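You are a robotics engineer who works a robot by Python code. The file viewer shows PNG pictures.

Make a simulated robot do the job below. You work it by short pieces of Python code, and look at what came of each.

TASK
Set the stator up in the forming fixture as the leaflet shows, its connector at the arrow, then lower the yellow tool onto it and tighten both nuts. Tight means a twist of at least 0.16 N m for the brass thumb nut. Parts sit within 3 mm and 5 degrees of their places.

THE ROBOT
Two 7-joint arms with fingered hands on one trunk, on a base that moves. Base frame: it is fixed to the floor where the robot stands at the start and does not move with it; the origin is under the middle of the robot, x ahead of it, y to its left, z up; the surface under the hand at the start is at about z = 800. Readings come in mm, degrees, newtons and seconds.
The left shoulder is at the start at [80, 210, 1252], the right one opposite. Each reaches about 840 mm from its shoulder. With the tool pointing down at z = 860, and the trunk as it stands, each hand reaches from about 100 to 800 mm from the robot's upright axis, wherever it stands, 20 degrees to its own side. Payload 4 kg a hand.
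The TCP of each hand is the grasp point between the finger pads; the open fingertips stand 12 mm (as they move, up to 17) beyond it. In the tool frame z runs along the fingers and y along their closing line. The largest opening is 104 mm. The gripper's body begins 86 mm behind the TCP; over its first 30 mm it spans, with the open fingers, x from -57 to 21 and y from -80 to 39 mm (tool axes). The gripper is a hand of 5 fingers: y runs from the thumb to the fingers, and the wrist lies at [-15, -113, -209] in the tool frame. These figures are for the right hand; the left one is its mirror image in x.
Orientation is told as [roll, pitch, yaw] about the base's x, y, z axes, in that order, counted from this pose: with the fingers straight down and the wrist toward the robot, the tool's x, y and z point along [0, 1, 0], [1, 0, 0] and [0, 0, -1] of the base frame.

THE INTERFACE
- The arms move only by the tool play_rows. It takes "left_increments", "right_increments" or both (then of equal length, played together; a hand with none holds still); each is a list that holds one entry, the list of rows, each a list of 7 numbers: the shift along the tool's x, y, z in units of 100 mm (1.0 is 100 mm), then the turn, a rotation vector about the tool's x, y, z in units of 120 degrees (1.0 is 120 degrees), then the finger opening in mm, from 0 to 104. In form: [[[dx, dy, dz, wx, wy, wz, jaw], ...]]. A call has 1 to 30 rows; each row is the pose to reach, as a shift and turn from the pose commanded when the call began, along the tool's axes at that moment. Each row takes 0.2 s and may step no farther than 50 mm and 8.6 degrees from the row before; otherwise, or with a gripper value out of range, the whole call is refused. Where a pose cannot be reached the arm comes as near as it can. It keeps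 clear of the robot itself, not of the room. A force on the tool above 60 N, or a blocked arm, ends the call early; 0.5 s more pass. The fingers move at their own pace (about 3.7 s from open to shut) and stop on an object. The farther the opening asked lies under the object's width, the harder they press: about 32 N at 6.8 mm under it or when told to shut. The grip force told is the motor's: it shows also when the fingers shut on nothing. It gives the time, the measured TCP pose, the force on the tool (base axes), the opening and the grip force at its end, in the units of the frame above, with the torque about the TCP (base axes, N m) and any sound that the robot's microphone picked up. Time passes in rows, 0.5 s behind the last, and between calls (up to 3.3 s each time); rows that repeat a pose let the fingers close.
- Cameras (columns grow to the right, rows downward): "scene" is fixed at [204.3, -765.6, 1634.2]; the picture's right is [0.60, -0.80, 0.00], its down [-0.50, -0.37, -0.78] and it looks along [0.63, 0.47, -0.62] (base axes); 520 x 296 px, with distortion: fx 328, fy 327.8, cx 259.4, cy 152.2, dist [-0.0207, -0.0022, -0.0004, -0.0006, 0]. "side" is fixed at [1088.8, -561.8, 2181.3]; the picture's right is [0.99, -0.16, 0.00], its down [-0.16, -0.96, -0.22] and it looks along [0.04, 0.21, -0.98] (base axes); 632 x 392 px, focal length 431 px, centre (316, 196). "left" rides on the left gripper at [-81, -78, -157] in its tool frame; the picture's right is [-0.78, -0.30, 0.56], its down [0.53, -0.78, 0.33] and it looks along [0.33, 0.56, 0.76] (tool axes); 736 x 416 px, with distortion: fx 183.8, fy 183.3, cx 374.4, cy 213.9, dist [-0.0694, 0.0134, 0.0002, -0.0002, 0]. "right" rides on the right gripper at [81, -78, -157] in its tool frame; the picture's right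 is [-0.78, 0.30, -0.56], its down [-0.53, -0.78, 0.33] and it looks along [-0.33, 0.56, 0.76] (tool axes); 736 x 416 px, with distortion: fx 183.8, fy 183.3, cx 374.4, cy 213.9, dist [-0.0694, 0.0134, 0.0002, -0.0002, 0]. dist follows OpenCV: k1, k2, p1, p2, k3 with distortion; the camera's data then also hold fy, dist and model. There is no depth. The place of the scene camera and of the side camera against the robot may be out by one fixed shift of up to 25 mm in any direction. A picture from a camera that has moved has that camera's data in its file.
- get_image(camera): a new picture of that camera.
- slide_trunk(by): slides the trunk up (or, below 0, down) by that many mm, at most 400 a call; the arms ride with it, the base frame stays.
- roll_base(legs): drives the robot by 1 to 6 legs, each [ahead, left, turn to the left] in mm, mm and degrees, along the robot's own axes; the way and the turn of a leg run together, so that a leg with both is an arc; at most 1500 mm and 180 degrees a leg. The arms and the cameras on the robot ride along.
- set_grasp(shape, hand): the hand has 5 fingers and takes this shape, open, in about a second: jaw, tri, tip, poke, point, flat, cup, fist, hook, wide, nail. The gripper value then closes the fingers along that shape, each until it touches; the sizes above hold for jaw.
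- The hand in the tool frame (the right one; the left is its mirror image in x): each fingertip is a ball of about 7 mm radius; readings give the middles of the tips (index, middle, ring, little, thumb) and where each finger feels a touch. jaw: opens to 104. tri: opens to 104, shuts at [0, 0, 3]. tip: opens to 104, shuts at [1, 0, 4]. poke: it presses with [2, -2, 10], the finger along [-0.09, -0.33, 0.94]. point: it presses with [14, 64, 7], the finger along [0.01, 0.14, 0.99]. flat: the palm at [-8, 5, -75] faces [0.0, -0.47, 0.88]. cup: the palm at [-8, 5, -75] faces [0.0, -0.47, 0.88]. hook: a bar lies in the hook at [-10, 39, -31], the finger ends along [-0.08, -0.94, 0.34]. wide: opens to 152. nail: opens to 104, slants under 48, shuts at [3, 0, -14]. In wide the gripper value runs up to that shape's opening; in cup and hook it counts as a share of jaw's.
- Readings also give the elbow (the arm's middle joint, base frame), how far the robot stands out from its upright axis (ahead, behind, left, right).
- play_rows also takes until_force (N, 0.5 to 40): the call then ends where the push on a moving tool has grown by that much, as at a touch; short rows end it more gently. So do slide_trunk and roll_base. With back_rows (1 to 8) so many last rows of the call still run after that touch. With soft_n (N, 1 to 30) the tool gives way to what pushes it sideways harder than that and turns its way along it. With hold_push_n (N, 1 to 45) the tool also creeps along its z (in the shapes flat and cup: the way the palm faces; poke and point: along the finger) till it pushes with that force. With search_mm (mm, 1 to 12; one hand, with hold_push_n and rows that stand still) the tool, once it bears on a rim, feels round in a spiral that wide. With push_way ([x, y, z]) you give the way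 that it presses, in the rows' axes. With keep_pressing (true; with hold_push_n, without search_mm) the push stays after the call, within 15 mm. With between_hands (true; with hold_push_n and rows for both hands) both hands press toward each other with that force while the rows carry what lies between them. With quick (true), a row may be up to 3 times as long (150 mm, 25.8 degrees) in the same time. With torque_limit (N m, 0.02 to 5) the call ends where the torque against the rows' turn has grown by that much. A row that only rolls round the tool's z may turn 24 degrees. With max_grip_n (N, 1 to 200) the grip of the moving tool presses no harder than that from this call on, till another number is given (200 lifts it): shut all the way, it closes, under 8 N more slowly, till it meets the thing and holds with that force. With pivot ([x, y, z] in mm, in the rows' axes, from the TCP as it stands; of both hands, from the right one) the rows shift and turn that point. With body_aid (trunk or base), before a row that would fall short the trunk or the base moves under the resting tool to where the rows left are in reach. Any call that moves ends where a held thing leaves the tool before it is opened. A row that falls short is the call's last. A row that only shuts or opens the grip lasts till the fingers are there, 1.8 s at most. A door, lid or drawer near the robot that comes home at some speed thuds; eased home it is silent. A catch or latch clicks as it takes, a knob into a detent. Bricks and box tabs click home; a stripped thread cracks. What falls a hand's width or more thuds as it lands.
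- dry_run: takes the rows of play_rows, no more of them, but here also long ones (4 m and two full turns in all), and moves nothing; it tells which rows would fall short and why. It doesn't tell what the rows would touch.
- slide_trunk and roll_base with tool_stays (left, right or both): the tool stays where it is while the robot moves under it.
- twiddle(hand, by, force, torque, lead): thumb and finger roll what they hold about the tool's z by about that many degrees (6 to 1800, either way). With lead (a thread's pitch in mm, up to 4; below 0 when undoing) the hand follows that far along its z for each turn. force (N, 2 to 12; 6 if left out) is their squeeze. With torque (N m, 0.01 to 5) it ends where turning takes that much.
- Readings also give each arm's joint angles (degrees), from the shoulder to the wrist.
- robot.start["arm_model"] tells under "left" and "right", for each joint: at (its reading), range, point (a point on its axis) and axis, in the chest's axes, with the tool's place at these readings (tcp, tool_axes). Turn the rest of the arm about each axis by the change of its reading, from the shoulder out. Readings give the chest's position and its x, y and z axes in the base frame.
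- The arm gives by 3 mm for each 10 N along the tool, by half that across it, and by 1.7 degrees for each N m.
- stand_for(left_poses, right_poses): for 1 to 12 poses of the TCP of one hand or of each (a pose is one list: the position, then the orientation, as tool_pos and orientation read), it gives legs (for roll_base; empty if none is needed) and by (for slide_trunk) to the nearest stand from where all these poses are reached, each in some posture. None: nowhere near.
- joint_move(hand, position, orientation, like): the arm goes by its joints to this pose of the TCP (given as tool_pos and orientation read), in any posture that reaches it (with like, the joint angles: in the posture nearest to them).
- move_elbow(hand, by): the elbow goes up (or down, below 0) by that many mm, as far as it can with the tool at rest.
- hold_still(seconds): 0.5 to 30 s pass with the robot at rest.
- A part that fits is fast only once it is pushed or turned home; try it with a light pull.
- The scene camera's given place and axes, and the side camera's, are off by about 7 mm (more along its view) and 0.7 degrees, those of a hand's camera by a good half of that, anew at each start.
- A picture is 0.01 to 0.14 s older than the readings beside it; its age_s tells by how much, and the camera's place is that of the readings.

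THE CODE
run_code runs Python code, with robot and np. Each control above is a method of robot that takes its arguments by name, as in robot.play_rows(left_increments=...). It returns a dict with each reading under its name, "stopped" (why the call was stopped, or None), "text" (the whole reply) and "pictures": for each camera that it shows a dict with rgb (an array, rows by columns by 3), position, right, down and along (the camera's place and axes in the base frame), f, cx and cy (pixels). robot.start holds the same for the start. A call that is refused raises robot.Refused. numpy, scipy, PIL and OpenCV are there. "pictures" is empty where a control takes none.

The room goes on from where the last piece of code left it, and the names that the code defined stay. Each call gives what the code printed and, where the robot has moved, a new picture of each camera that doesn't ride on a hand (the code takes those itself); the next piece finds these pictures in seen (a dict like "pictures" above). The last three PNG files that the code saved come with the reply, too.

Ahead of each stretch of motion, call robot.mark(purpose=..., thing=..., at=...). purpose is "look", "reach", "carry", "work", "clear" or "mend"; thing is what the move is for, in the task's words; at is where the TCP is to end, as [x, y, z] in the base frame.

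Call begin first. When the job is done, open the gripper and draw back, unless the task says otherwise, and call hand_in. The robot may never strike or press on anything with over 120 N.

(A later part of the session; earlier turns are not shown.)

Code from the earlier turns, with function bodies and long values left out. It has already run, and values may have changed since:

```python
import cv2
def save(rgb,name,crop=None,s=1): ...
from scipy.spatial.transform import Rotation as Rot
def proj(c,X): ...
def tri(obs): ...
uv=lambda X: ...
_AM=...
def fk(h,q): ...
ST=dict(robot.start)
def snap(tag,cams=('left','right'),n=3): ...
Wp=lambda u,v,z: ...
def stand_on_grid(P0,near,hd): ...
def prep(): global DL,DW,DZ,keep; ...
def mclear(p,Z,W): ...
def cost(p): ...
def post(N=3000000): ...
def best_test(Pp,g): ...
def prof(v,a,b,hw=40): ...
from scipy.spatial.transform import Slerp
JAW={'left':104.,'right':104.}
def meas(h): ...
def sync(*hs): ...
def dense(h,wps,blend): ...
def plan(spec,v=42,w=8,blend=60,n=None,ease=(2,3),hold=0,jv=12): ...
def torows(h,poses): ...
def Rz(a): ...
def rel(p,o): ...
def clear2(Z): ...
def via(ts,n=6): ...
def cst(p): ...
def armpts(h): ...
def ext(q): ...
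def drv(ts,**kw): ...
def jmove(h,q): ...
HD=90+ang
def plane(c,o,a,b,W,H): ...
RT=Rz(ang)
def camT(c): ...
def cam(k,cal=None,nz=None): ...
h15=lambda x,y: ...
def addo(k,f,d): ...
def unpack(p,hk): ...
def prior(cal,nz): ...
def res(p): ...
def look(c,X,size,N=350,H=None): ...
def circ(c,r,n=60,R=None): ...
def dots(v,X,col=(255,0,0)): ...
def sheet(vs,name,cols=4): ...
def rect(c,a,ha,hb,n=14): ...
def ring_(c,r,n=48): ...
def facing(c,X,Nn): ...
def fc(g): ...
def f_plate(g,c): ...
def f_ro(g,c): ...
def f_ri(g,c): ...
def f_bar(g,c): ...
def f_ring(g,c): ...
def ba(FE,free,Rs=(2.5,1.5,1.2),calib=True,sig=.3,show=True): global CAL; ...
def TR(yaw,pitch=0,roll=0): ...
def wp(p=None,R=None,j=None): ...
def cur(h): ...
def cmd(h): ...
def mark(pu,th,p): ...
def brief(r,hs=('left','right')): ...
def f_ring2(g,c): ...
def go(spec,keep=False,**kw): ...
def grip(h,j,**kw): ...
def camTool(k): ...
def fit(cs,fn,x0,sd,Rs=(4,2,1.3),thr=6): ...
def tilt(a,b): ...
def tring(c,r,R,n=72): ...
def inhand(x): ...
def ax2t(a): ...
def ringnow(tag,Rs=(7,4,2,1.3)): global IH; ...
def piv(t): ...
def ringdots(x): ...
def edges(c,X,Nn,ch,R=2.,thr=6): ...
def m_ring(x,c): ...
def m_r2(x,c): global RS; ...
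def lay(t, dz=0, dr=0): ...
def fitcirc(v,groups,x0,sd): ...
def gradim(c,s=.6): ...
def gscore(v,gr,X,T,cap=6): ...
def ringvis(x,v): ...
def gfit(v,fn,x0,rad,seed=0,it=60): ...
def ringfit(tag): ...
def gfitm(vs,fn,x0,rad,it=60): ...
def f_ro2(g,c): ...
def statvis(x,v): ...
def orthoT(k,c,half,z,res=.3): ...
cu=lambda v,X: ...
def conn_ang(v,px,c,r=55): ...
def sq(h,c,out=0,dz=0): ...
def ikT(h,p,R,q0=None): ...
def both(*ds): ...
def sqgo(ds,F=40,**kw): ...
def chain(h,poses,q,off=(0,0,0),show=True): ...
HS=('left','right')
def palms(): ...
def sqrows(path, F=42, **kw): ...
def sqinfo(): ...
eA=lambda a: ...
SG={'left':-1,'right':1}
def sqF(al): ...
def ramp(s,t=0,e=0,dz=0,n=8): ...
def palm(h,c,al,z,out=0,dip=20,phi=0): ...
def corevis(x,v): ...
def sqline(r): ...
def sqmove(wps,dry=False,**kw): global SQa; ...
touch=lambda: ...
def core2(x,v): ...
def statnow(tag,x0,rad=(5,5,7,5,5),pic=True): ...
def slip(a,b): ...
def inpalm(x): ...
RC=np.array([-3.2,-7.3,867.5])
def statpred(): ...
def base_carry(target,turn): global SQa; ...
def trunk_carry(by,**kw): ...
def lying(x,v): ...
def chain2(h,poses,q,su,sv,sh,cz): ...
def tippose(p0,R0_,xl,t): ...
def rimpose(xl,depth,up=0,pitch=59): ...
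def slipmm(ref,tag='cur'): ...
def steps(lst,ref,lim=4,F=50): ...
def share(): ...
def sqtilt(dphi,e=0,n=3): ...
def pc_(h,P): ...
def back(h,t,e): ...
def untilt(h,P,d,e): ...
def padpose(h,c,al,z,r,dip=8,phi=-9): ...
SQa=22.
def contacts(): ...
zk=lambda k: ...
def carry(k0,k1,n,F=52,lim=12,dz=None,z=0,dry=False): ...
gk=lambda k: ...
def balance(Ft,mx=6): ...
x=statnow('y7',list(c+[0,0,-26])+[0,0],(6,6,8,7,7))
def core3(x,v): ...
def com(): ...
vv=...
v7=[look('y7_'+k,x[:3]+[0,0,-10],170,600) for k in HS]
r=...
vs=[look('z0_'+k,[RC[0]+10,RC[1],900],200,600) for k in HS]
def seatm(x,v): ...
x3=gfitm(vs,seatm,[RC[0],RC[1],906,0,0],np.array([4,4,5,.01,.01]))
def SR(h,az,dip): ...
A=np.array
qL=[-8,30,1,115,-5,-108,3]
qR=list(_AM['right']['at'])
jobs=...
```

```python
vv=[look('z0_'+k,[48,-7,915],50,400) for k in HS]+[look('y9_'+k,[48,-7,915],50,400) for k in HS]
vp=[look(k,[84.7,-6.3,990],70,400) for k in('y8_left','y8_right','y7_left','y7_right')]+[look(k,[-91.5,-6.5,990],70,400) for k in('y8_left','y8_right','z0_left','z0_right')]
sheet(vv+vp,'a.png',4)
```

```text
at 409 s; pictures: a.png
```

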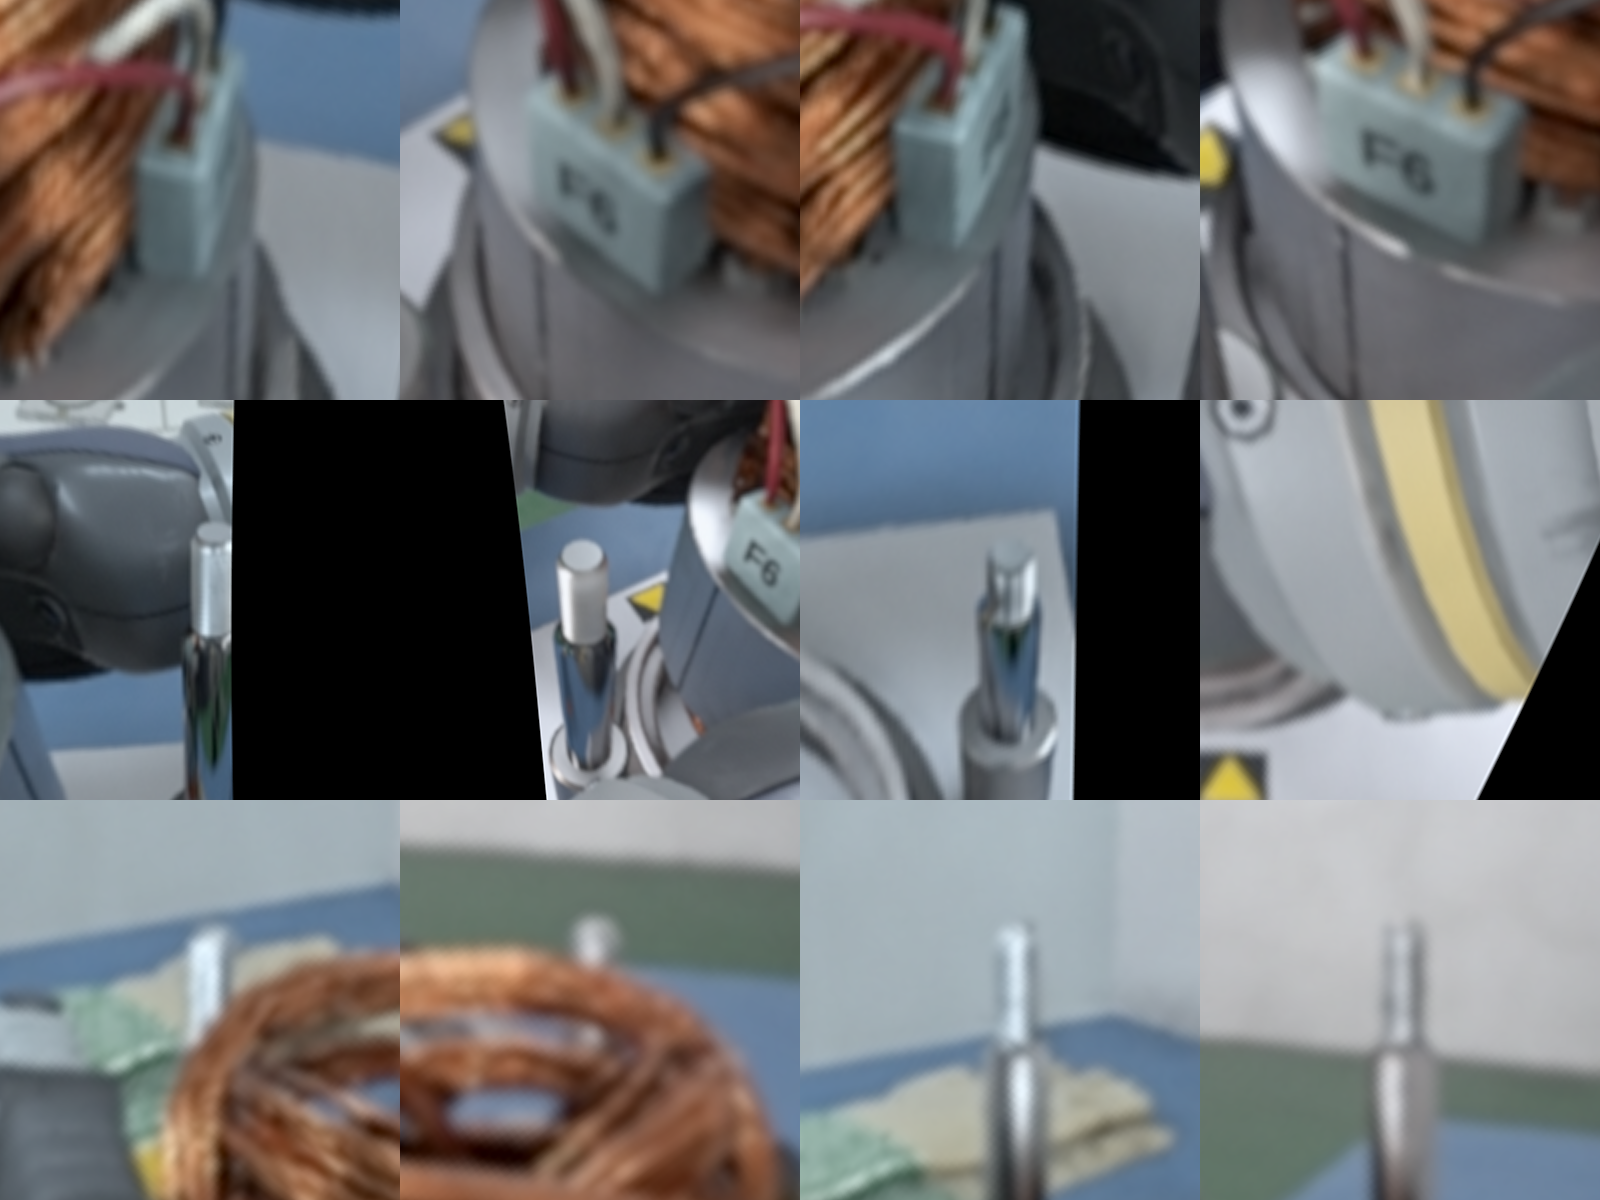

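```python
PR,e=tri([(vp[0],212,131),(vp[1],182,153),(vp[2],212,150)]);print(PR,e)
PL,e=tri([(vp[4],212,130),(vp[5],196,120),(vp[6],217,122),(vp[7],203,122)]);print(PL,e)
SC=A([-2.5,-7.2,907.5])
for a,b in(((180,146),(170,96)),((198,103),(214,126))):
    X,e=tri([(vv[0],*a),(vv[1],*b)]);print(X,e,np.degrees(np.arctan2(*(X-SC)[1::-1])))
def qpose(h,q,dz=0):
    p,R,ps=fk(h,A(q,float));ca=A(ST['chest axes']).T;return uv(ca@p+ST['chest position'])+[0,0,dz],RT.T@ca@R,[uv(ca@x+ST['chest position'])+[0,0,dz] for x in ps]
q0=A(ST['left_joint angles']);qe,e=ikT('left',A([-200,60,1100-150.]),TR(0),A(qL,float));print(qe,e)
for k in np.linspace(0,1,9):
    q=q0+(qe-q0)*k;p,R,ps=qpose('left',q,150);print(q.round(),p.round(),'tip',(p+R@[11,103,-15]).round(),'wrist',ps[5].round(),'elb',ps[3].round())
```

```text
[  87.2   -5.4 1004.4] [0.821175143859861, 0.9763044199808236, 1.011890601097451]
[ -88.4   -5.7 1004.4] [0.7072830906873836, 1.3406757800828972, 0.4905367824723161, 0.8148844355334117]
[ 47.4 -12.6 929. ] [0.34078170518551115, 0.3407817051855278] -6.1912691847170045
[ 47.3  -5.2 929.4] [0.11310173146133067, 0.11310173146126465] 2.335974411969307
[ -1.7  19.    5.3 105.    9.2 -88.5 -15.6] 0.0016368801152104686
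[-62.   5. -11.  80. 105. 111.   5.] [ -34.  -23. 1075.] tip [-127.  -71. 1062.] wrist [ 136. -186. 1109.] elb [-118. -347. 1115.]
[-54.   7.  -9.  83.  93.  86.   2.] [  -7.   67. 1143.] tip [-109.   50. 1127.] wrist [ 111. -140. 1135.] elb [-113. -340. 1115.]
[-47.   9.  -7.  86.  81.  61.  -0.] [  21.  124. 1220.] tip [ -83.  135. 1220.] wrist [  77. -101. 1161.] elb [-110. -332. 1116.]
[-39.  10.  -5.  89.  69.  36.  -3.] [  48.  153. 1275.] tip [ -47.  185. 1305.] wrist [  35.  -68. 1187.] elb [-109. -323. 1117.]
[-32.  12.  -3.  92.  57.  11.  -5.] [  63.  169. 1287.] tip [ -11.  213. 1347.] wrist [ -12.  -45. 1213.] elb [-110. -313. 1118.]
[-24.  14.  -1.  96.  45. -14.  -8.] [  49.  178. 1257.] tip [   4.  235. 1333.] wrist [ -63.  -32. 1238.] elb [-113. -303. 1119.]
[-17.  16.   1.  99.  33. -39. -10.] [  -8.  175. 1199.] tip [ -25.  247. 1273.] wrist [-115.  -29. 1263.] elb [-119. -294. 1121.]
[ -9.  17.   3. 102.  21. -64. -13.] [-101.  139. 1139.] tip [-104.  231. 1190.] wrist [-167.  -36. 1286.] elb [-127. -285. 1123.]
[ -2.  19.   5. 105.   9. -88. -16.] [-200.   60. 1100.] tip [-211.  163. 1115.] wrist [-215.  -53. 1309.] elb [-137. -278. 1125.]
at 409 s; pictures: none, as the robot has not moved
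```

```python
SC=A([-1.3,-6.3,907.5])
mark('clear','stator',cur('right')[0]+[0,0,155])
r=brief(robot.slide_trunk(by=155.));sync()
def qpath(h,qs,n=6,j=None):
    from scipy.interpolate import PchipInterpolator
    f=PchipInterpolator(np.arange(len(qs)),A(qs,float));return [f(t) for t in np.linspace(0,len(qs)-1,n*(len(qs)-1)+1)[1:]]
q0=A(ST['left_joint angles']);qe,e=ikT('left',A([-215,60,1090.]),TR(0),A(qL,float))
qs=qpath('left',[q0,[-25,12,-3,84,98,85,0],[-6,17,3,88,50,0,-8],qe],3)
for q in qs:
    p,R,ps=qpose('left',q);print(q.round(),p.round(),'tip',(p+R@[11,103,-15]).round(),'little',(p+R@[55,75,-36]).round(),'wrist',ps[5].round())
specL=[wp(*qpose('left',q)[:2],104.) for q in qs]
p,R=cur('right');Rm=Slerp([0,1],Rot.from_matrix([R,TR(65)]))(.5).as_matrix()
specR=[wp(p+[10,0,25],R,104.),wp([10,0,1105],Rm,104.),wp([SC[0],SC[1],1060],TR(65),104.)]
chain('right',[(p+[10,0,25],R),(A([10,0,1105]),Rm),(A([0,-6,1060]),TR(65))]+[(A([0,-6,940]),TR(y)) for y in(65,35,5,-26)],ST['right_joint angles'])
r=go({'left':specL,'right':specR},dry=True,blend=20)
```

```text
t 411.9 left [ -34.1  -20.  1077.3] [ -77.8    2.7 -252. ] F [-0.5  0.   0.1] T [0.01, -0.02, -0.01] open 0.0 grip 0.0
t 411.9 right [ -30.2    6.9 1072.1] [78.1  2.7 50.1] F [0.2 0.2 0.2] T [0.0, -0.04, 0.0] open 0.2 grip 0.0
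[-48.   8.  -8.  81. 104. 107.   4.] [-118.   15. 1099.] tip [-197.  -52. 1080.] little [-155.  -60. 1044.] wrist [  83. -108. 1135.]
[-35.  10.  -5.  83. 102.  98.   2.] [-194.   52. 1127.] tip [-266.  -20. 1102.] little [-223.  -21. 1066.] wrist [  18.  -55. 1155.]
[-25.  12.  -3.  84.  98.  85.   0.] [-257.   85. 1165.] tip [-331.   16. 1138.] little [-289.   17. 1100.] wrist [ -45.  -25. 1174.]
[-17.  14.  -1.  85.  87.  63.  -2.] [-287.  134. 1239.] tip [-376.   81. 1227.] little [-345.   78. 1180.] wrist [-102.   -9. 1193.]
[-10.  16.   1.  86.  68.  32.  -5.] [-253.  192. 1301.] tip [-349.  169. 1335.] little [-343.  156. 1280.] wrist [-152.   -4. 1210.]
[-6. 17.  3. 88. 50.  0. -8.] [-200.  226. 1271.] tip [-275.  244. 1341.] little [-296.  216. 1297.] wrist [-188.   -8. 1225.]
[ -3.  17.   4.  91.  36. -29. -11.] [-179.  214. 1199.] tip [-225.  271. 1274.] little [-262.  236. 1250.] wrist [-211.  -18. 1244.]
[ -1.  18.   6.  96.  23. -57. -15.] [-192.  156. 1131.] tip [-214.  244. 1184.] little [-258.  208. 1184.] wrist [-226.  -34. 1270.]
[ -0.  18.   6. 103.  11. -86. -19.] [-215.   60. 1090.] tip [-226.  163. 1105.] little [-270.  135. 1126.] wrist [-230.  -53. 1299.]
right [ 47.  27. -71.  73. 106. -69.  -8.] err 0.0 elbow [ 371. -152. 1150.] wrist [ 199.   94. 1131.]
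right [ 53.  35. -80.  98.  76. -68.  -0.] err 0.0 elbow [ 408. -129. 1174.] wrist [ 186.   57. 1255.]
right [ 43.  35. -92. 110.  31. -68.   9.] err 0.0 elbow [ 387. -108. 1176.] wrist [ 109.  -40. 1269.]
right [  51.   30. -107.   93.   25.  -47.    5.] err 0.0 elbow [ 393. -139. 1162.] wrist [ 109.  -40. 1149.]
right [  59.   14. -110.   95.   -8.  -59.   37.] err 0.0 elbow [ 353. -208. 1131.] wrist [  77.  -90. 1149.]
right [  66.   -7. -109.   89.  -37.  -70.   57.] err 0.0 elbow [ 275. -282. 1122.] wrist [  25. -118. 1149.]
right [  79.  -26. -109.   78.  -60.  -78.   79.] err 0.0 elbow [ 182. -321. 1147.] wrist [ -36. -114. 1149.]
dry 30 every row is in reach
left fingertips at the last pose, as now bent (base frame): [[975.0, -164.0, 1116.0], [953.0, -154.0, 1107.0], [931.0, -156.0, 1116.0], [906.0, -177.0, 1128.0], [999.0, -207.0, 1139.0]]
right fingertips at the last pose, as now bent (base frame): [[1066.0, -308.0, 1084.0], [1069.0, -283.0, 1079.0], [1088.0, -270.0, 1084.0], [1119.0, -262.0, 1097.0], [1084.0, -353.0, 1107.0]]
at 412 s; pictures: scene, side
```

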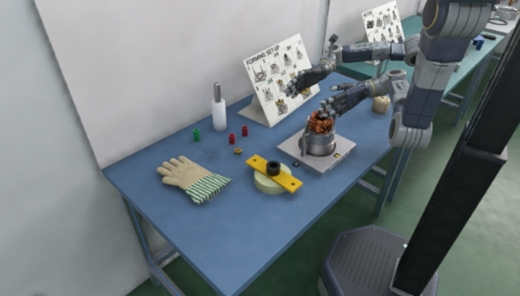

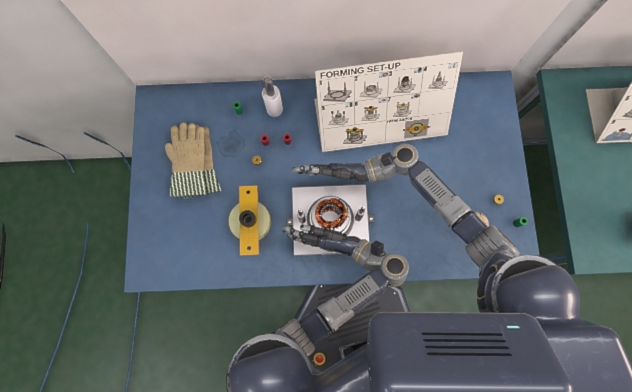

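```python
specR=[wp(p+[20,25,20],R,104.),wp([25,25,1105],Rm,104.),wp([SC[0],SC[1],1060],TR(65),104.)]
if go({'left':specL,'right':specR},dry=True,blend=20)['text'].startswith('every'):
    mark('reach','stator',[SC[0],SC[1],940])
    r=go({'left':specL,'right':specR},blend=20);print(ST['left_joint angles'],ST['right_joint angles'])
    if not r['stopped'] and np.linalg.norm(cur('right')[0]-[SC[0],SC[1],1060])<5:
        r=brief(robot.set_grasp(shape='jaw',hand='right'),('right',));JAW['right']=104.
    snap('z1',('left','right','side','scene'),3)
    vs=[look('z1_'+k,SC+[0,0,20],260,600) for k in HS]
    for v in vs:dots(dots(dots(v,circ(SC,56.3,90)),circ([SC[0],SC[1],867.5],63,90),(0,255,0)),A([PL,PR]),(255,0,255))
    sheet(vs,'a.png',2)
```

```text
dry 30 every row is in reach
left fingertips at the last pose, as now bent (base frame): [[975.0, -164.0, 1116.0], [953.0, -154.0, 1107.0], [931.0, -156.0, 1116.0], [906.0, -177.0, 1128.0], [999.0, -207.0, 1139.0]]
right fingertips at the last pose, as now bent (base frame): [[1066.0, -308.0, 1084.0], [1069.0, -283.0, 1079.0], [1088.0, -270.0, 1084.0], [1119.0, -262.0, 1097.0], [1084.0, -353.0, 1107.0]]
t 418.4 left [-216.4   61.5 1094.5] [-0.2 -0.2  0.1] F [ 0.2 -1.   0. ] T [-0.01, 0.01, 0.0] open 0.0 grip 0.1
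t 418.4 right [  -2.6   -7.1 1061.2] [ 0.3  0.1 64.9] F [-0.6 -0.2 -0.6] T [-0.02, 0.03, -0.01] open 0.2 grip 0.0
[-3.4, 18.2, 10.9, 103.8, 10.2, -87.0, -19.7] [42.3, 41.3, -95.1, 110.1, 32.9, -65.9, 15.7]
t 419.3 right [  -2.6   -7.4 1061.2] [ 0.4  0.1 64.8] F [ 0.   0.  -0.5] T [0.02, -0.01, -0.02] open 99.6 grip 0.1
at 419 s; pictures: scene, side, a.png
```

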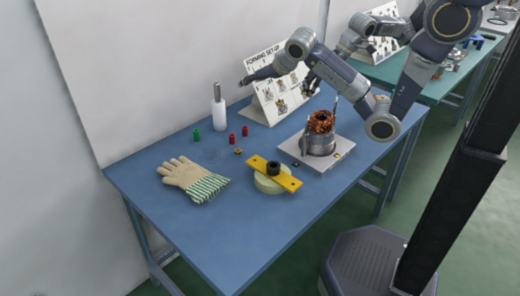

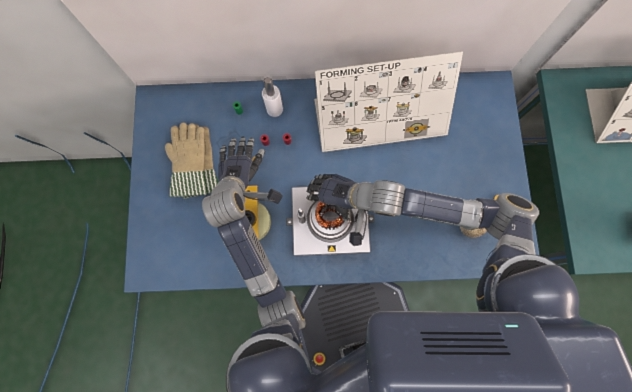

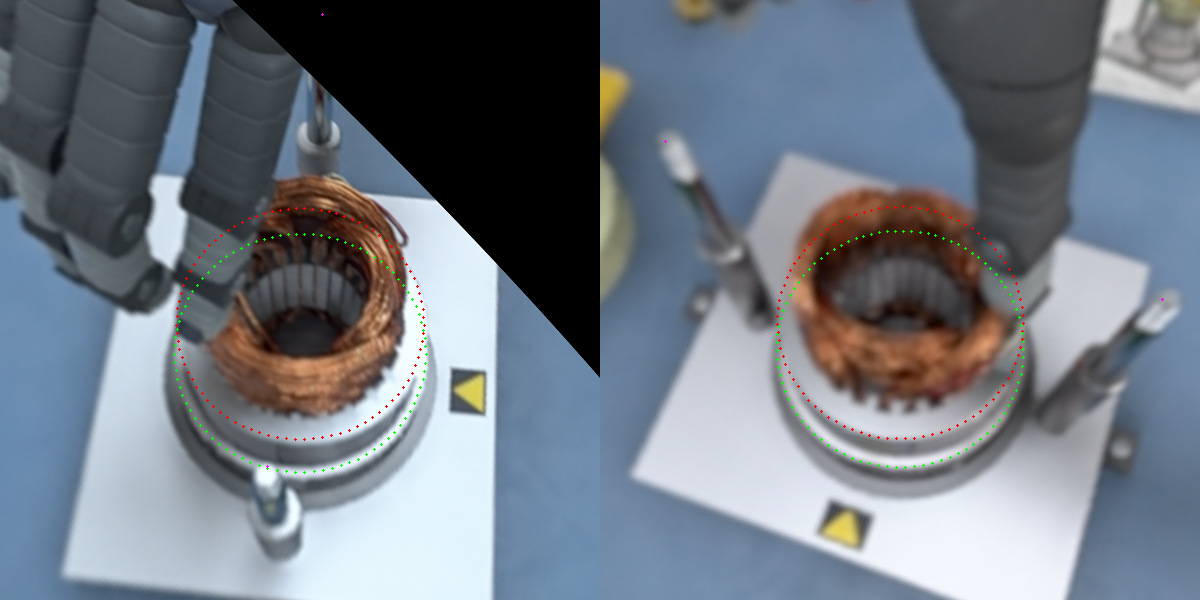

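```python
r=go({'right':[wp([SC[0],SC[1],975],TR(65),104.)]},v=30)
r=go({'right':[wp([SC[0],SC[1],939],TR(65),104.)]},v=8,until_force=5,ease=(0,1))
if not r['stopped']:
    r=grip('right',70.,keep=True)
snap('z2',('left','right'),3)
vs=[look('z2_'+k,SC+[0,0,20],220,600) for k in HS]
for v in vs:dots(dots(v,circ(SC,56.3,90)),A([PL,PR]),(255,0,255))
sheet(vs,'a.png',2)
r=go({'right':[wp([SC[0],SC[1],939],TR(y),70.) for y in(40,10,-26)]},dry=True)
```

```text
t 421.0 right [ -2.5  -4.6 973. ] [-0.2 -0.1 65. ] F [-0.2  0.7 -0.5] T [0.02, 0.01, -0.03] open 98.9 grip 0.2
t 422.9 right [  0.3  -7.2 939.5] [-0.2 -0.2 65. ] F [-2.5  1.   1.5] T [0.02, 0.01, 0.05] open 96.6 grip 0.1
  > right_touch: [[6.3, 48.1, -16.4], -, -, -, -]
t 424.6 right [  1.   -8.4 940.4] [-0.2 -0.2 65. ] F [-0.5  0.   3.8] T [0.04, 0.1, 0.08] open 86.3 grip 32.0
  > left_mean force: [0.04, 0.12, -0.05]
  > right_mean force: [-2.63, 1.16, 2.83]
  > right_touch: [[6.8, 47.6, -16.8], [-9.8, 47.1, 4.0], [-24.3, 42.8, 0.2], -, [1.3, -41.2, -17.2]]
[[7.6, 56.6, 2.9], [-11.1, 51.9, 3.9], [-28.4, 47.4, 0.0], [-42.7, 48.9, -15.5], [0.4, -45.9, 3.1]]
dry 14 every row is in reach
right fingertips at the last pose, as now bent (base frame): [[1180.0, -296.0, 936.0], [1192.0, -310.0, 935.0], [1204.0, -323.0, 939.0], [1218.0, -330.0, 954.0], [1130.0, -386.0, 936.0]]
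at 425 s; pictures: scene, side, a.png
```

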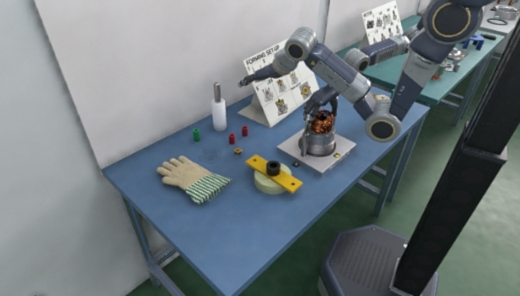

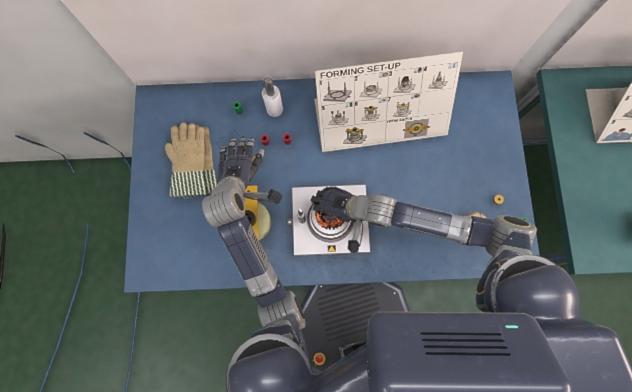

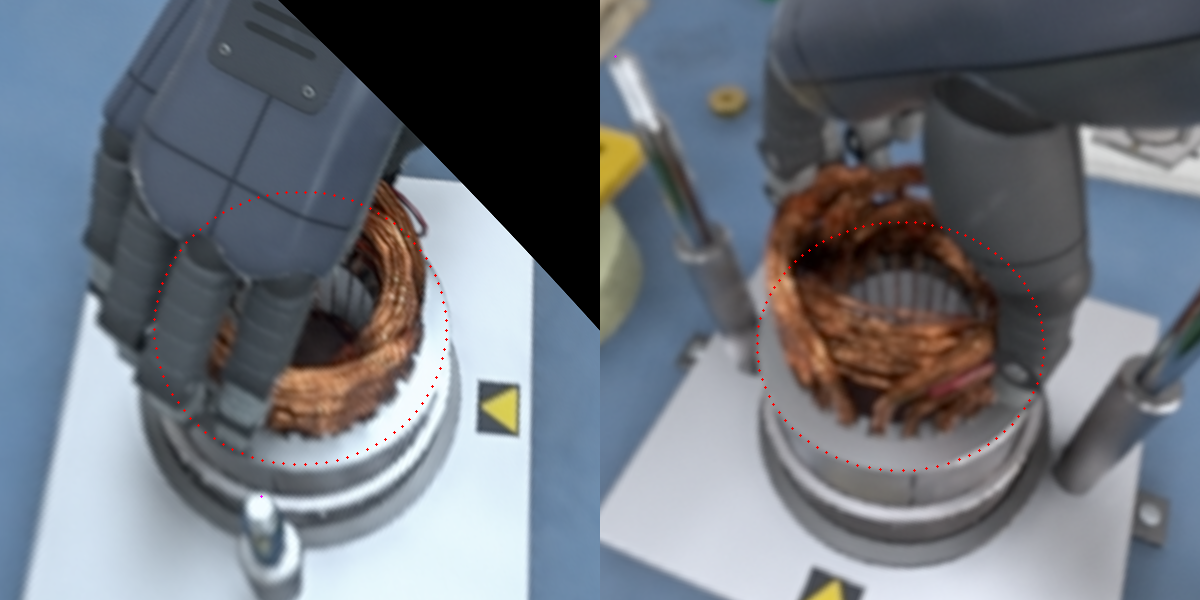

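```python
mark('work','stator',[SC[0],SC[1],941])
r=go({'right':[wp(np.r_[SC[:2],941]+TR(y)@[0,-2,0],TR(y),70.) for y in(45,20,0,-26)]},w=6,torque_limit=1.3)
snap('z3',('left','right','scene','side'),3)
vs=[look('z3_'+k,SC+[0,-20,0],200,500) for k in('left','right','scene','side')]
for v in vs:dots(dots(v,circ(SC,56.3,72)),A([SC+eA(a-7.5)*56.3+[0,0,-z] for a in(0,90,180,270) for z in range(0,40,8)]+[SC+[0,-50,22]]),(0,255,0))
sheet(vs,'a.png',2)
```

```text
t 430.2 right [ -4.3  -6.7 941.7] [ -0.7   0.3 -25. ] F [ 1.1 -1.1  2. ] T [-0.14, -0.1, 0.45] open 86.1 grip 31.6
  > right_touch: [[5.7, 48.4, -15.9], [-10.3, 45.7, 4.2], -, -, [1.3, -41.6, 1.9]]
at 430 s; pictures: scene, side, a.png
```

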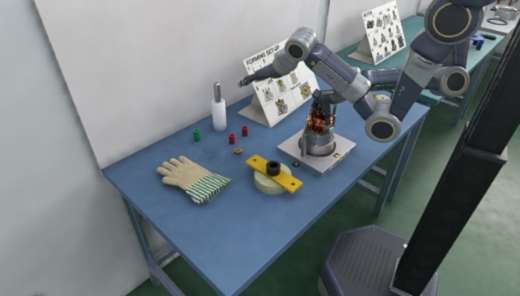

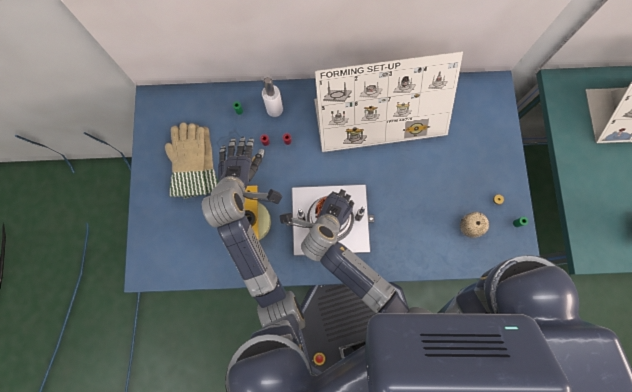

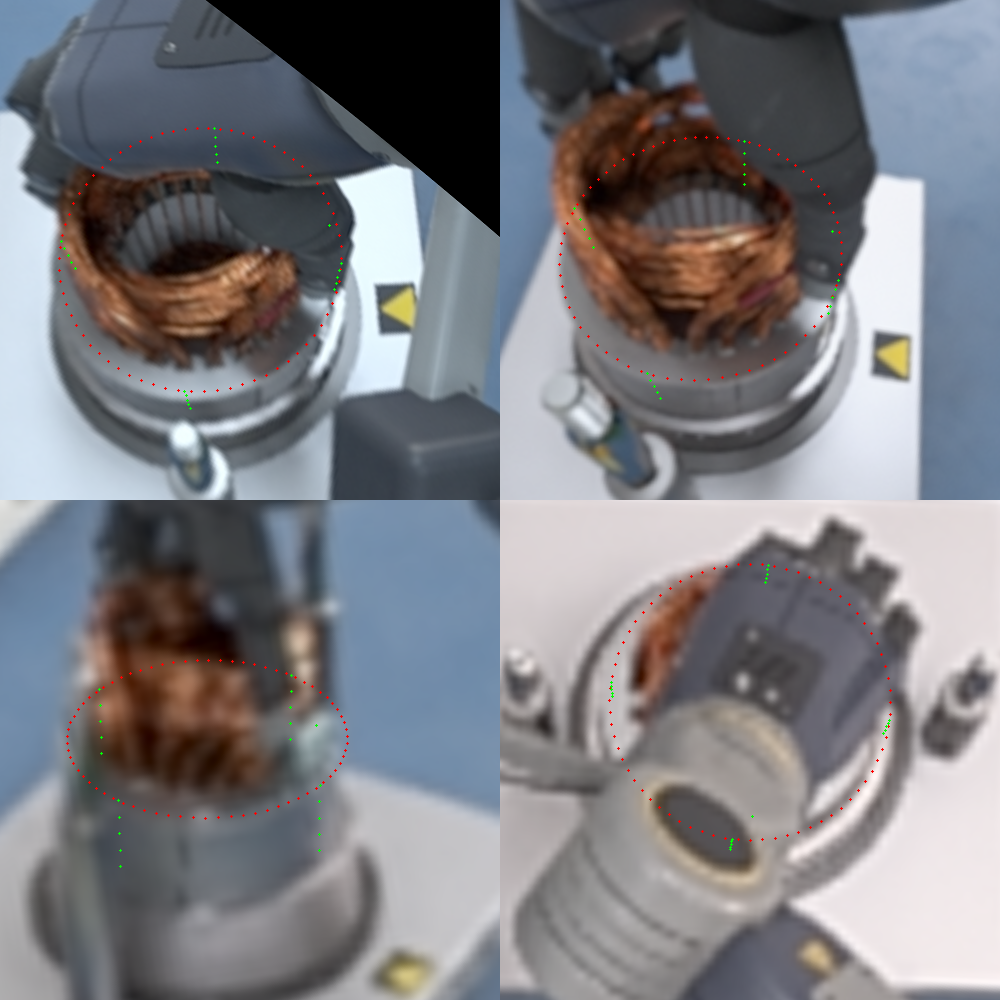

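```python
def unwrap(k,c,r,z0,z1,a0=90,a1=450,s=4):
    C=cam(k);aa,zz=np.meshgrid(np.arange(a0,a1,1/s),np.arange(z1,z0,-1/3));n=np.c_[np.cos(np.radians(aa.ravel())),np.sin(np.radians(aa.ravel())),0*aa.ravel()]
    X=np.c_[c[0]+r*n[:,0],c[1]+r*n[:,1],zz.ravel()];p=proj(C,X);p[((C['position']-X)*n).sum(1)<0]=-10
    im=cv2.remap(np.asarray(C['rgb'],np.float32),p[:,0].reshape(aa.shape).astype(np.float32),p[:,1].reshape(aa.shape).astype(np.float32),cv2.INTER_CUBIC).clip(0,255)
    return np.ascontiguousarray((255*(im/255)**.7).astype(np.uint8))
from scipy.ndimage import gaussian_filter1d as gf
from scipy.signal import find_peaks
def grooves(k):
    g=unwrap(k,SC,56.3,876,900).mean((0,2));d=gf(g,12)-gf(g,2.5);ok=gf((g>5)*1.,12)>.99
    return [(90+i/4,round(d[i],1)) for i in find_peaks(d,height=1.2)[0] if ok[i]]
ims=[]
for k in('z0_left','z0_right','z2_left','z2_right','z3_left','z3_right'):
    im=unwrap(k,SC,56.3,865,935)
    for a in range(90,450,30):cv2.putText(im,str(a),((a-90)*4,12),0,.4,(255,255,0));im[:16,(a-90)*4]=(255,255,0)
    ims.append(im);print(k,grooves(k))
save(np.vstack(ims),'a.png')
```

```text
z0_left [(np.float64(286.25), np.float64(1.7)), (np.float64(294.0), np.float64(20.4)), (np.float64(351.0), np.float64(9.8)), (np.float64(363.0), np.float64(3.6))]
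z0_right [(np.float64(354.5), np.float64(10.3)), (np.float64(364.25), np.float64(1.2)), (np.float64(372.25), np.float64(1.3)), (np.float64(413.75), np.float64(8.1)), (np.float64(425.5), np.float64(3.1))]
z2_left [(np.float64(136.25), np.float64(6.8)), (np.float64(176.0), np.float64(1.8)), (np.float64(179.75), np.float64(2.7)), (np.float64(189.0), np.float64(2.2)), (np.float64(206.0), np.float64(3.1)), (np.float64(220.75), np.float64(1.4)), (np.float64(230.5), np.float64(1.2))]
z2_right [(np.float64(238.25), np.float64(2.3)), (np.float64(260.5), np.float64(1.6)), (np.float64(295.75), np.float64(10.6)), (np.float64(320.75), np.float64(1.2))]
z3_left [(np.float64(179.25), np.float64(3.1)), (np.float64(201.5), np.float64(8.4)), (np.float64(226.0), np.float64(1.7)), (np.float64(233.75), np.float64(13.3))]
z3_right [(np.float64(185.75), np.float64(1.2)), (np.float64(194.25), np.float64(1.7)), (np.float64(205.0), np.float64(8.2)), (np.float64(239.75), np.float64(2.1)), (np.float64(246.25), np.float64(2.2))]
at 430 s; pictures: a.png
```

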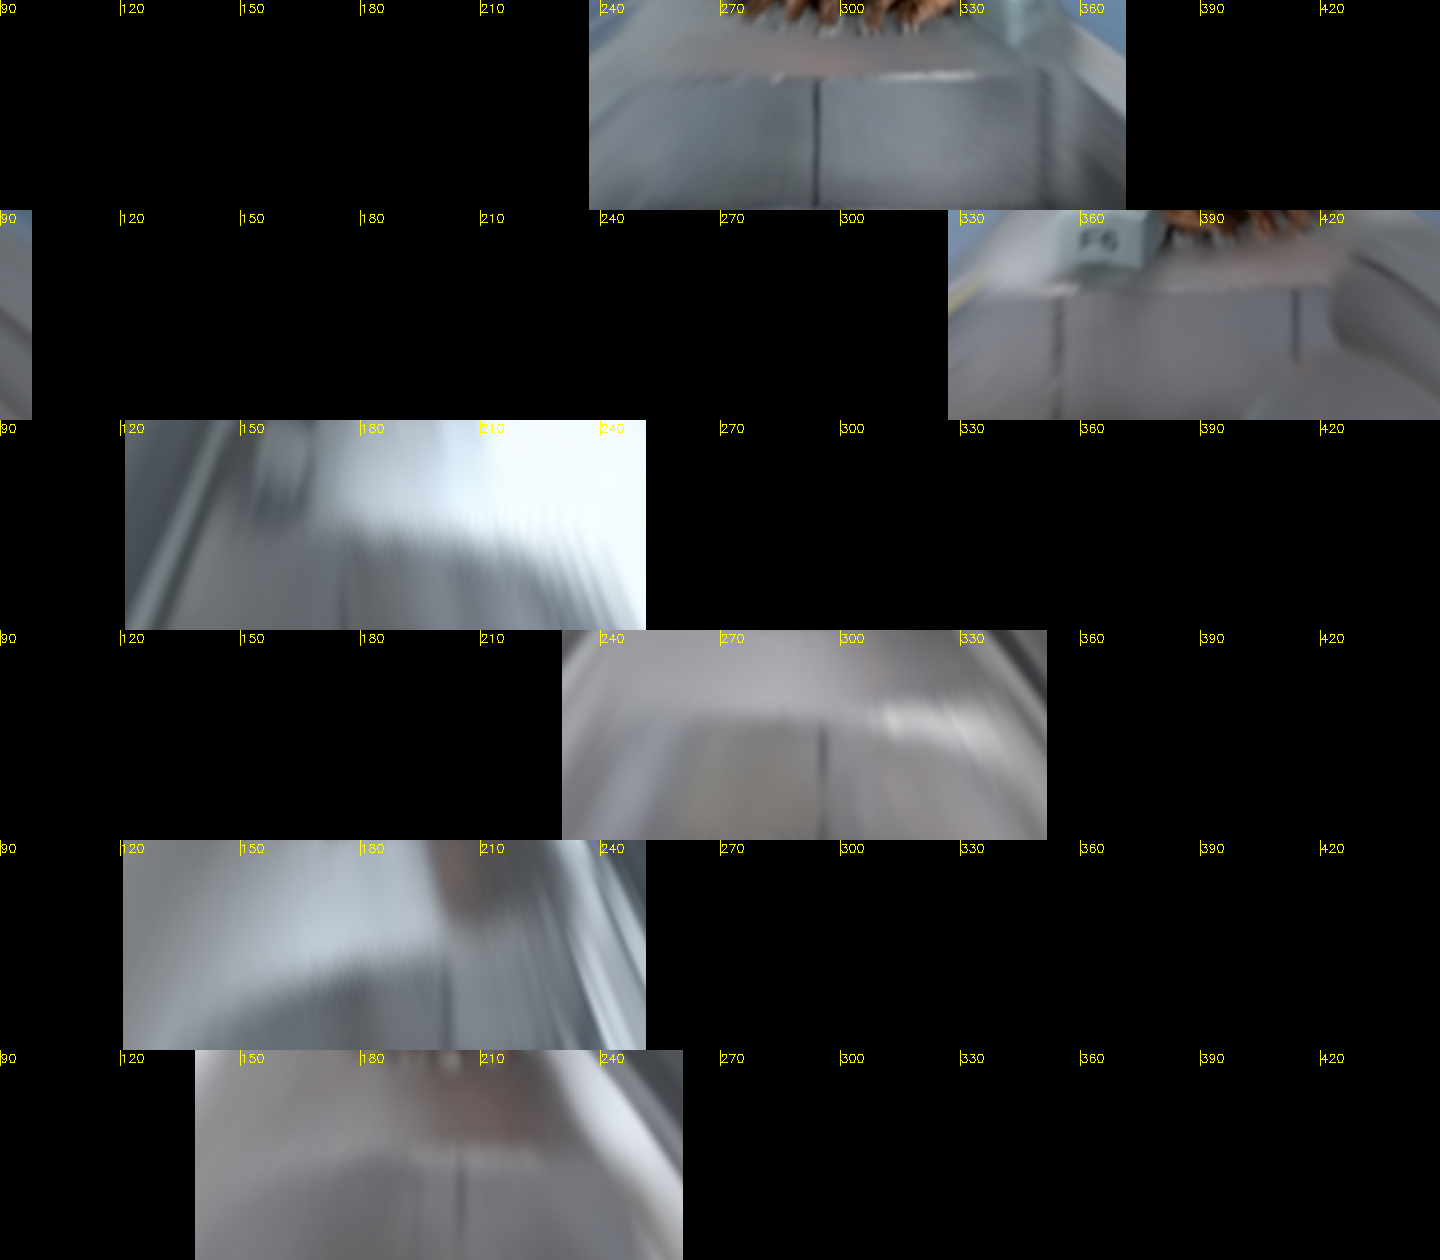

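```python
mark('clear','stator',[95,-90,1050])
p,R=cur('right')
r=grip('right',104.)
r=go({'right':[wp(p+[0,0,105],R,104.),wp([95,-90,1050],TR(0),80.)]},blend=25,v=35)
snap('z4',('left','right','scene','side'),3)
vs=[look('z4_'+k,SC+[0,-20,0],260,600) for k in('left','right')]
for v in vs:dots(dots(v,circ(SC,56.3,72)),A([SC+[0,-49,22],PL,PR]+[[SC[0],-y,823] for y in range(80,120,5)]),(0,255,0))
sheet(vs,'a.png',2);print(grooves('z4_right'),grooves('z4_left'))
```

```text
t 432.1 right [ -4.1  -3.4 942.6] [ -0.4   0.  -25.8] F [1.8 5.6 1. ] T [-0.01, 0.04, 0.03] open 97.7 grip 0.2
  > left_mean force: [-0.24, -0.05, 0.07]
  > right_mean force: [1.0, 2.16, 1.69]
  > right_touch: [[6.3, 44.6, -15.8], -, -, -, -]
[[6.0, 58.5, 3.0], [-10.9, 58.6, 3.6], [-28.1, 60.0, -0.1], [-43.7, 57.8, -19.2], [-0.3, -59.2, 2.5]]
t 435.2 right [  95.5  -94.8 1047.2] [0.  0.  0.2] F [ 0.   0.  -0.8] T [-0.04, -0.0, 0.01] open 77.4 grip 0.2
[(np.float64(262.0), np.float64(9.4)), (np.float64(331.25), np.float64(4.1))] [(np.float64(174.5), np.float64(2.8)), (np.float64(184.25), np.float64(3.6)), (np.float64(191.5), np.float64(1.6)), (np.float64(201.5), np.float64(8.2)), (np.float64(216.25), np.float64(1.3)), (np.float64(222.5), np.float64(2.1)), (np.float64(225.25), np.float64(3.6)), (np.float64(230.5), np.float64(9.9))]
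at 435 s; pictures: scene, side, a.png
```

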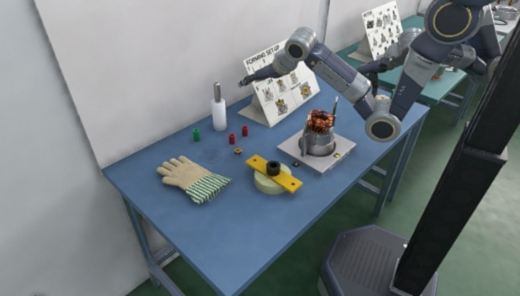

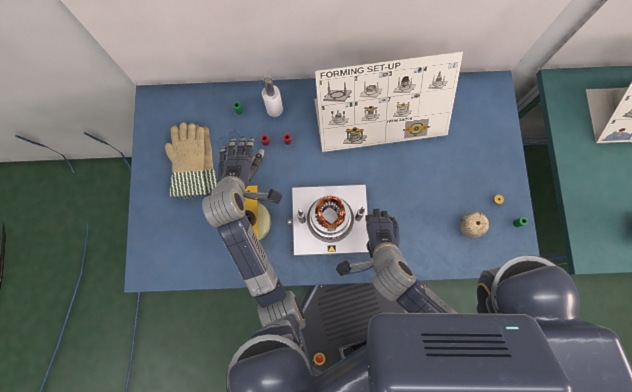

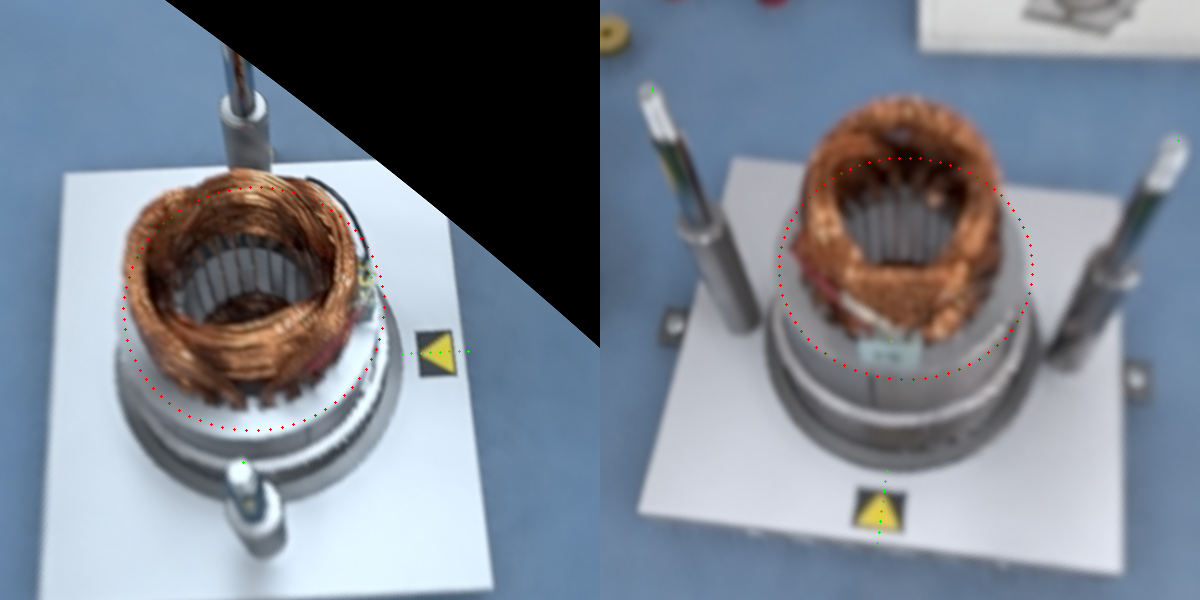

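```python
for st in((-30,-325,0,1420),(-30,-325,0,1250),(-30,-310,0,1300)):
    print(st)
    for n,h,ps,q in jobs[1:]:print('   ',n,chain2(h,ps,q,*st))
mark('reach','white mandrel',[-173,376,995])
r=brief(robot.set_grasp(shape='tri',hand='left'),('left',));JAW['left']=104.
ok=drv([list(Wp(-30,-320,0)[:2])+[HD]]);sync();brief(ST);print(uv(ST['chest position']))
snap('m0',('left','right','scene','side'),3)
vs=[look('m0_'+k,[-200,376,900],330,500) for k in('left','right','scene','side')]
sheet(vs,'a.png',2)
```

```text
(-30, -325, 0, 1420)
    g2 1:30 6:28 4:16 2:27
    nut2 4:38 4:23
    mand 4:43 5:34 5:7 2:32
    mandT 4:34 4:42 6:3 4:34
    g1 4:0!36 4:0!6 4:19 4:35
    nut1 4:50 4:26
    tool 2:39 4:7 6:18 4:42
(-30, -325, 0, 1250)
    g2 1:33 6:0 6:0 4:7
    nut2 1:42 6:2
    mand 5:23 5:16 4:0!18 4:12
    mandT 6:39 6:34 6:0 6:17
    g1 4:33 4:42 6:0 4:11
    nut1 6:52 6:1
    tool 4:18 6:0 6:23 4:24
(-30, -310, 0, 1300)
    g2 1:30 6:4 4:1 4:10
    nut2 1:41 4:4
    mand 3:43 3:36 4:0!15 3:0!22
    mandT 6:44 6:37 6:0 1:1
    g1 4:30 4:42 6:2 4:14
    nut1 6:61 4:8
    tool 4:25 4:0!5 4:21 4:25
t 436.1 left [-215.5   61.  1093.8] [-0.2 -0.2  0.1] F [-0.6 -0.8 -0.7] T [0.0, -0.01, 0.02] open 97.0 grip 0.1
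t 438.3 base [1088.4 -652.5   83.1] [1088.9, -652.6, 83.0] None
t 438.3 left [-228.9  191.1 1093.7] [ -0.3  -0.2 -14.2] F [ 0.3 -0.6 -0.1] T [0.01, 0.03, -0.04] open 101.2 grip 0.2
t 438.3 right [  35.7  -36.9 1046.9] [  0.    0.  -14.1] F [-0.7 -0.1  0.1] T [-0.01, -0.02, 0.02] open 78.6 grip 0.1
[ -30.3 -311.1 1421.1]
at 438 s; pictures: scene, side, a.png
```

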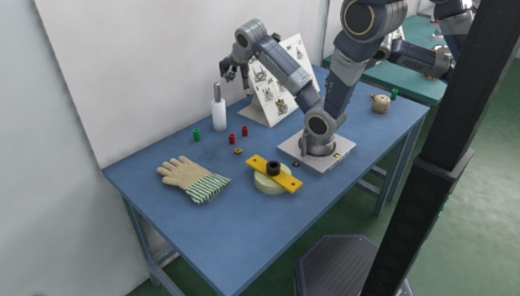

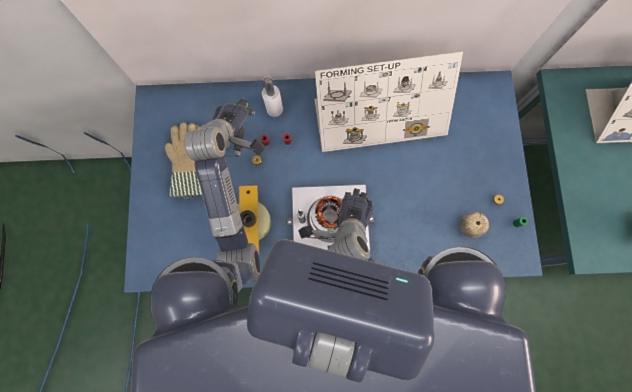

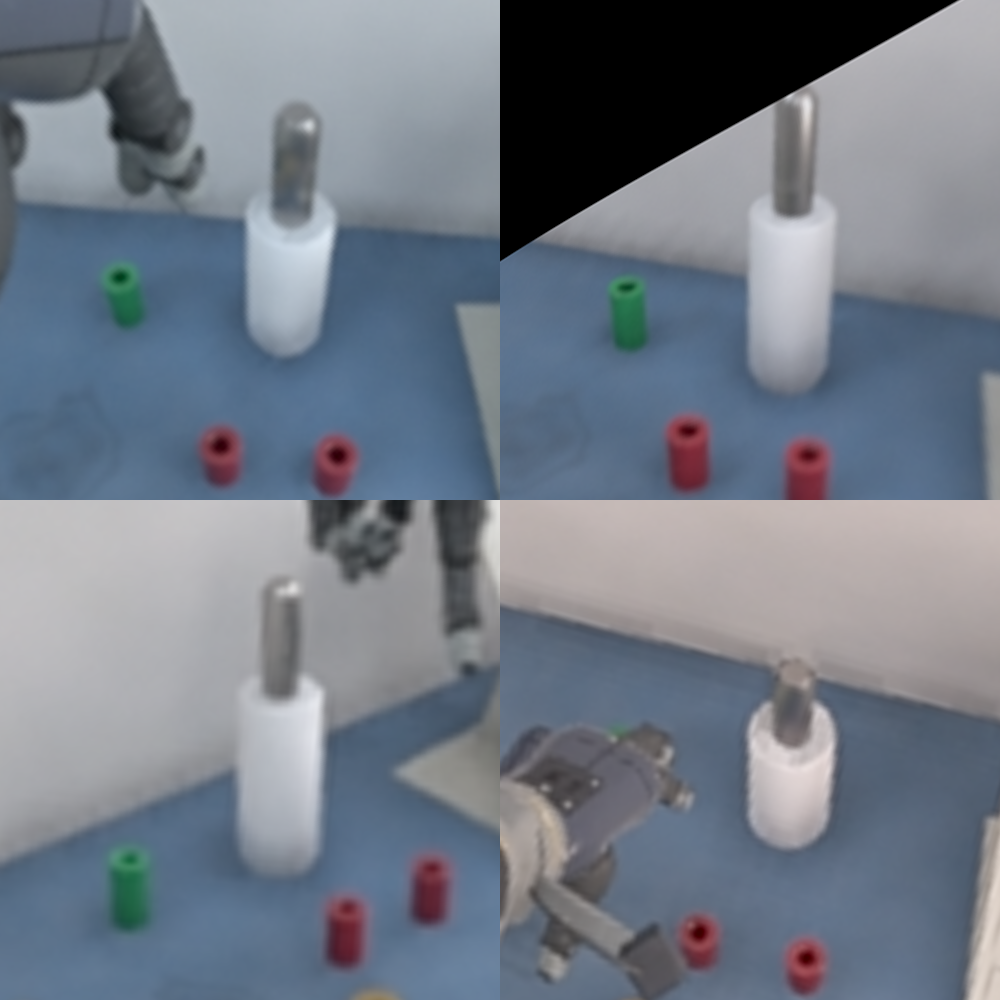

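```python
print(tri([(vs[0],297,108),(vs[2],283,80),(vs[3],294,170)]))
print(tri([(vs[0],292,215),(vs[1],293,208),(vs[2],281,188),(vs[3],292,230)]))
print('g1',tri([(vs[0],121,276),(vs[1],127,287),(vs[2],129,358)]))
def sil(c,r,z0,z1,v,n=10,ax=None):
    ax=A([0,0,1.]) if ax is None else ax;c=A(c,float);d=v['position']-c;d-=ax*(d@ax);L=np.linalg.norm(d);d/=L;s=np.cross(ax,d);a=np.arccos(min(1,r/L))
    return A([np.r_[c+ax*z+r*(d*np.cos(a)+k*s*np.sin(a)),ax] for k in(-1,1) for z in np.linspace(z0,z1,n)])
def ringE(c,r,R=None,n=24,side=None,v=None):
    X,NT=tring(A(c,float),r,np.eye(3) if R is None else R,n);E=np.c_[X,NT[:,3:]]
    return E if side is None else E[side*((v['position']-X)*NT[:,:3]).sum(1)>0]
def mandm(x,v):return np.vstack([sil([x[0],x[1],0],x[2],825,925,v),sil([x[0],x[1],0],x[3],950,995,v)])
xm=gfitm(vs[:3],mandm,[-172,376,27,13],A([8,8,4,3]))
sheet([dots(v,mandm(xm,v)[:,:3]) for v in vs],'a.png',2)
print(ST['left_fingertips'])
```

```text
(array([-173.8,  377.8, 1017.9]), [1.7166731966194133, 1.5314831046326405, 1.144342102789303])
(array([-172.9,  378.8,  935.4]), [1.4124196417458696, 0.9337742541026083, 1.0838530200799643, 0.8832114470399292])
g1 (array([-294.7,  382.2,  849.4]), [1.1280075919913202, 1.0109218706953003, 0.46163946072150963])
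gfit [-173.4, 379.5, 27.8, 12.8] -0.772
[[-9.5, 59.0, 3.5], [9.2, 58.6, 4.3], [24.8, -6.6, -53.9], [37.0, -9.4, -61.6], [0.9, -59.4, 2.1]]
at 438 s; pictures: a.png
```

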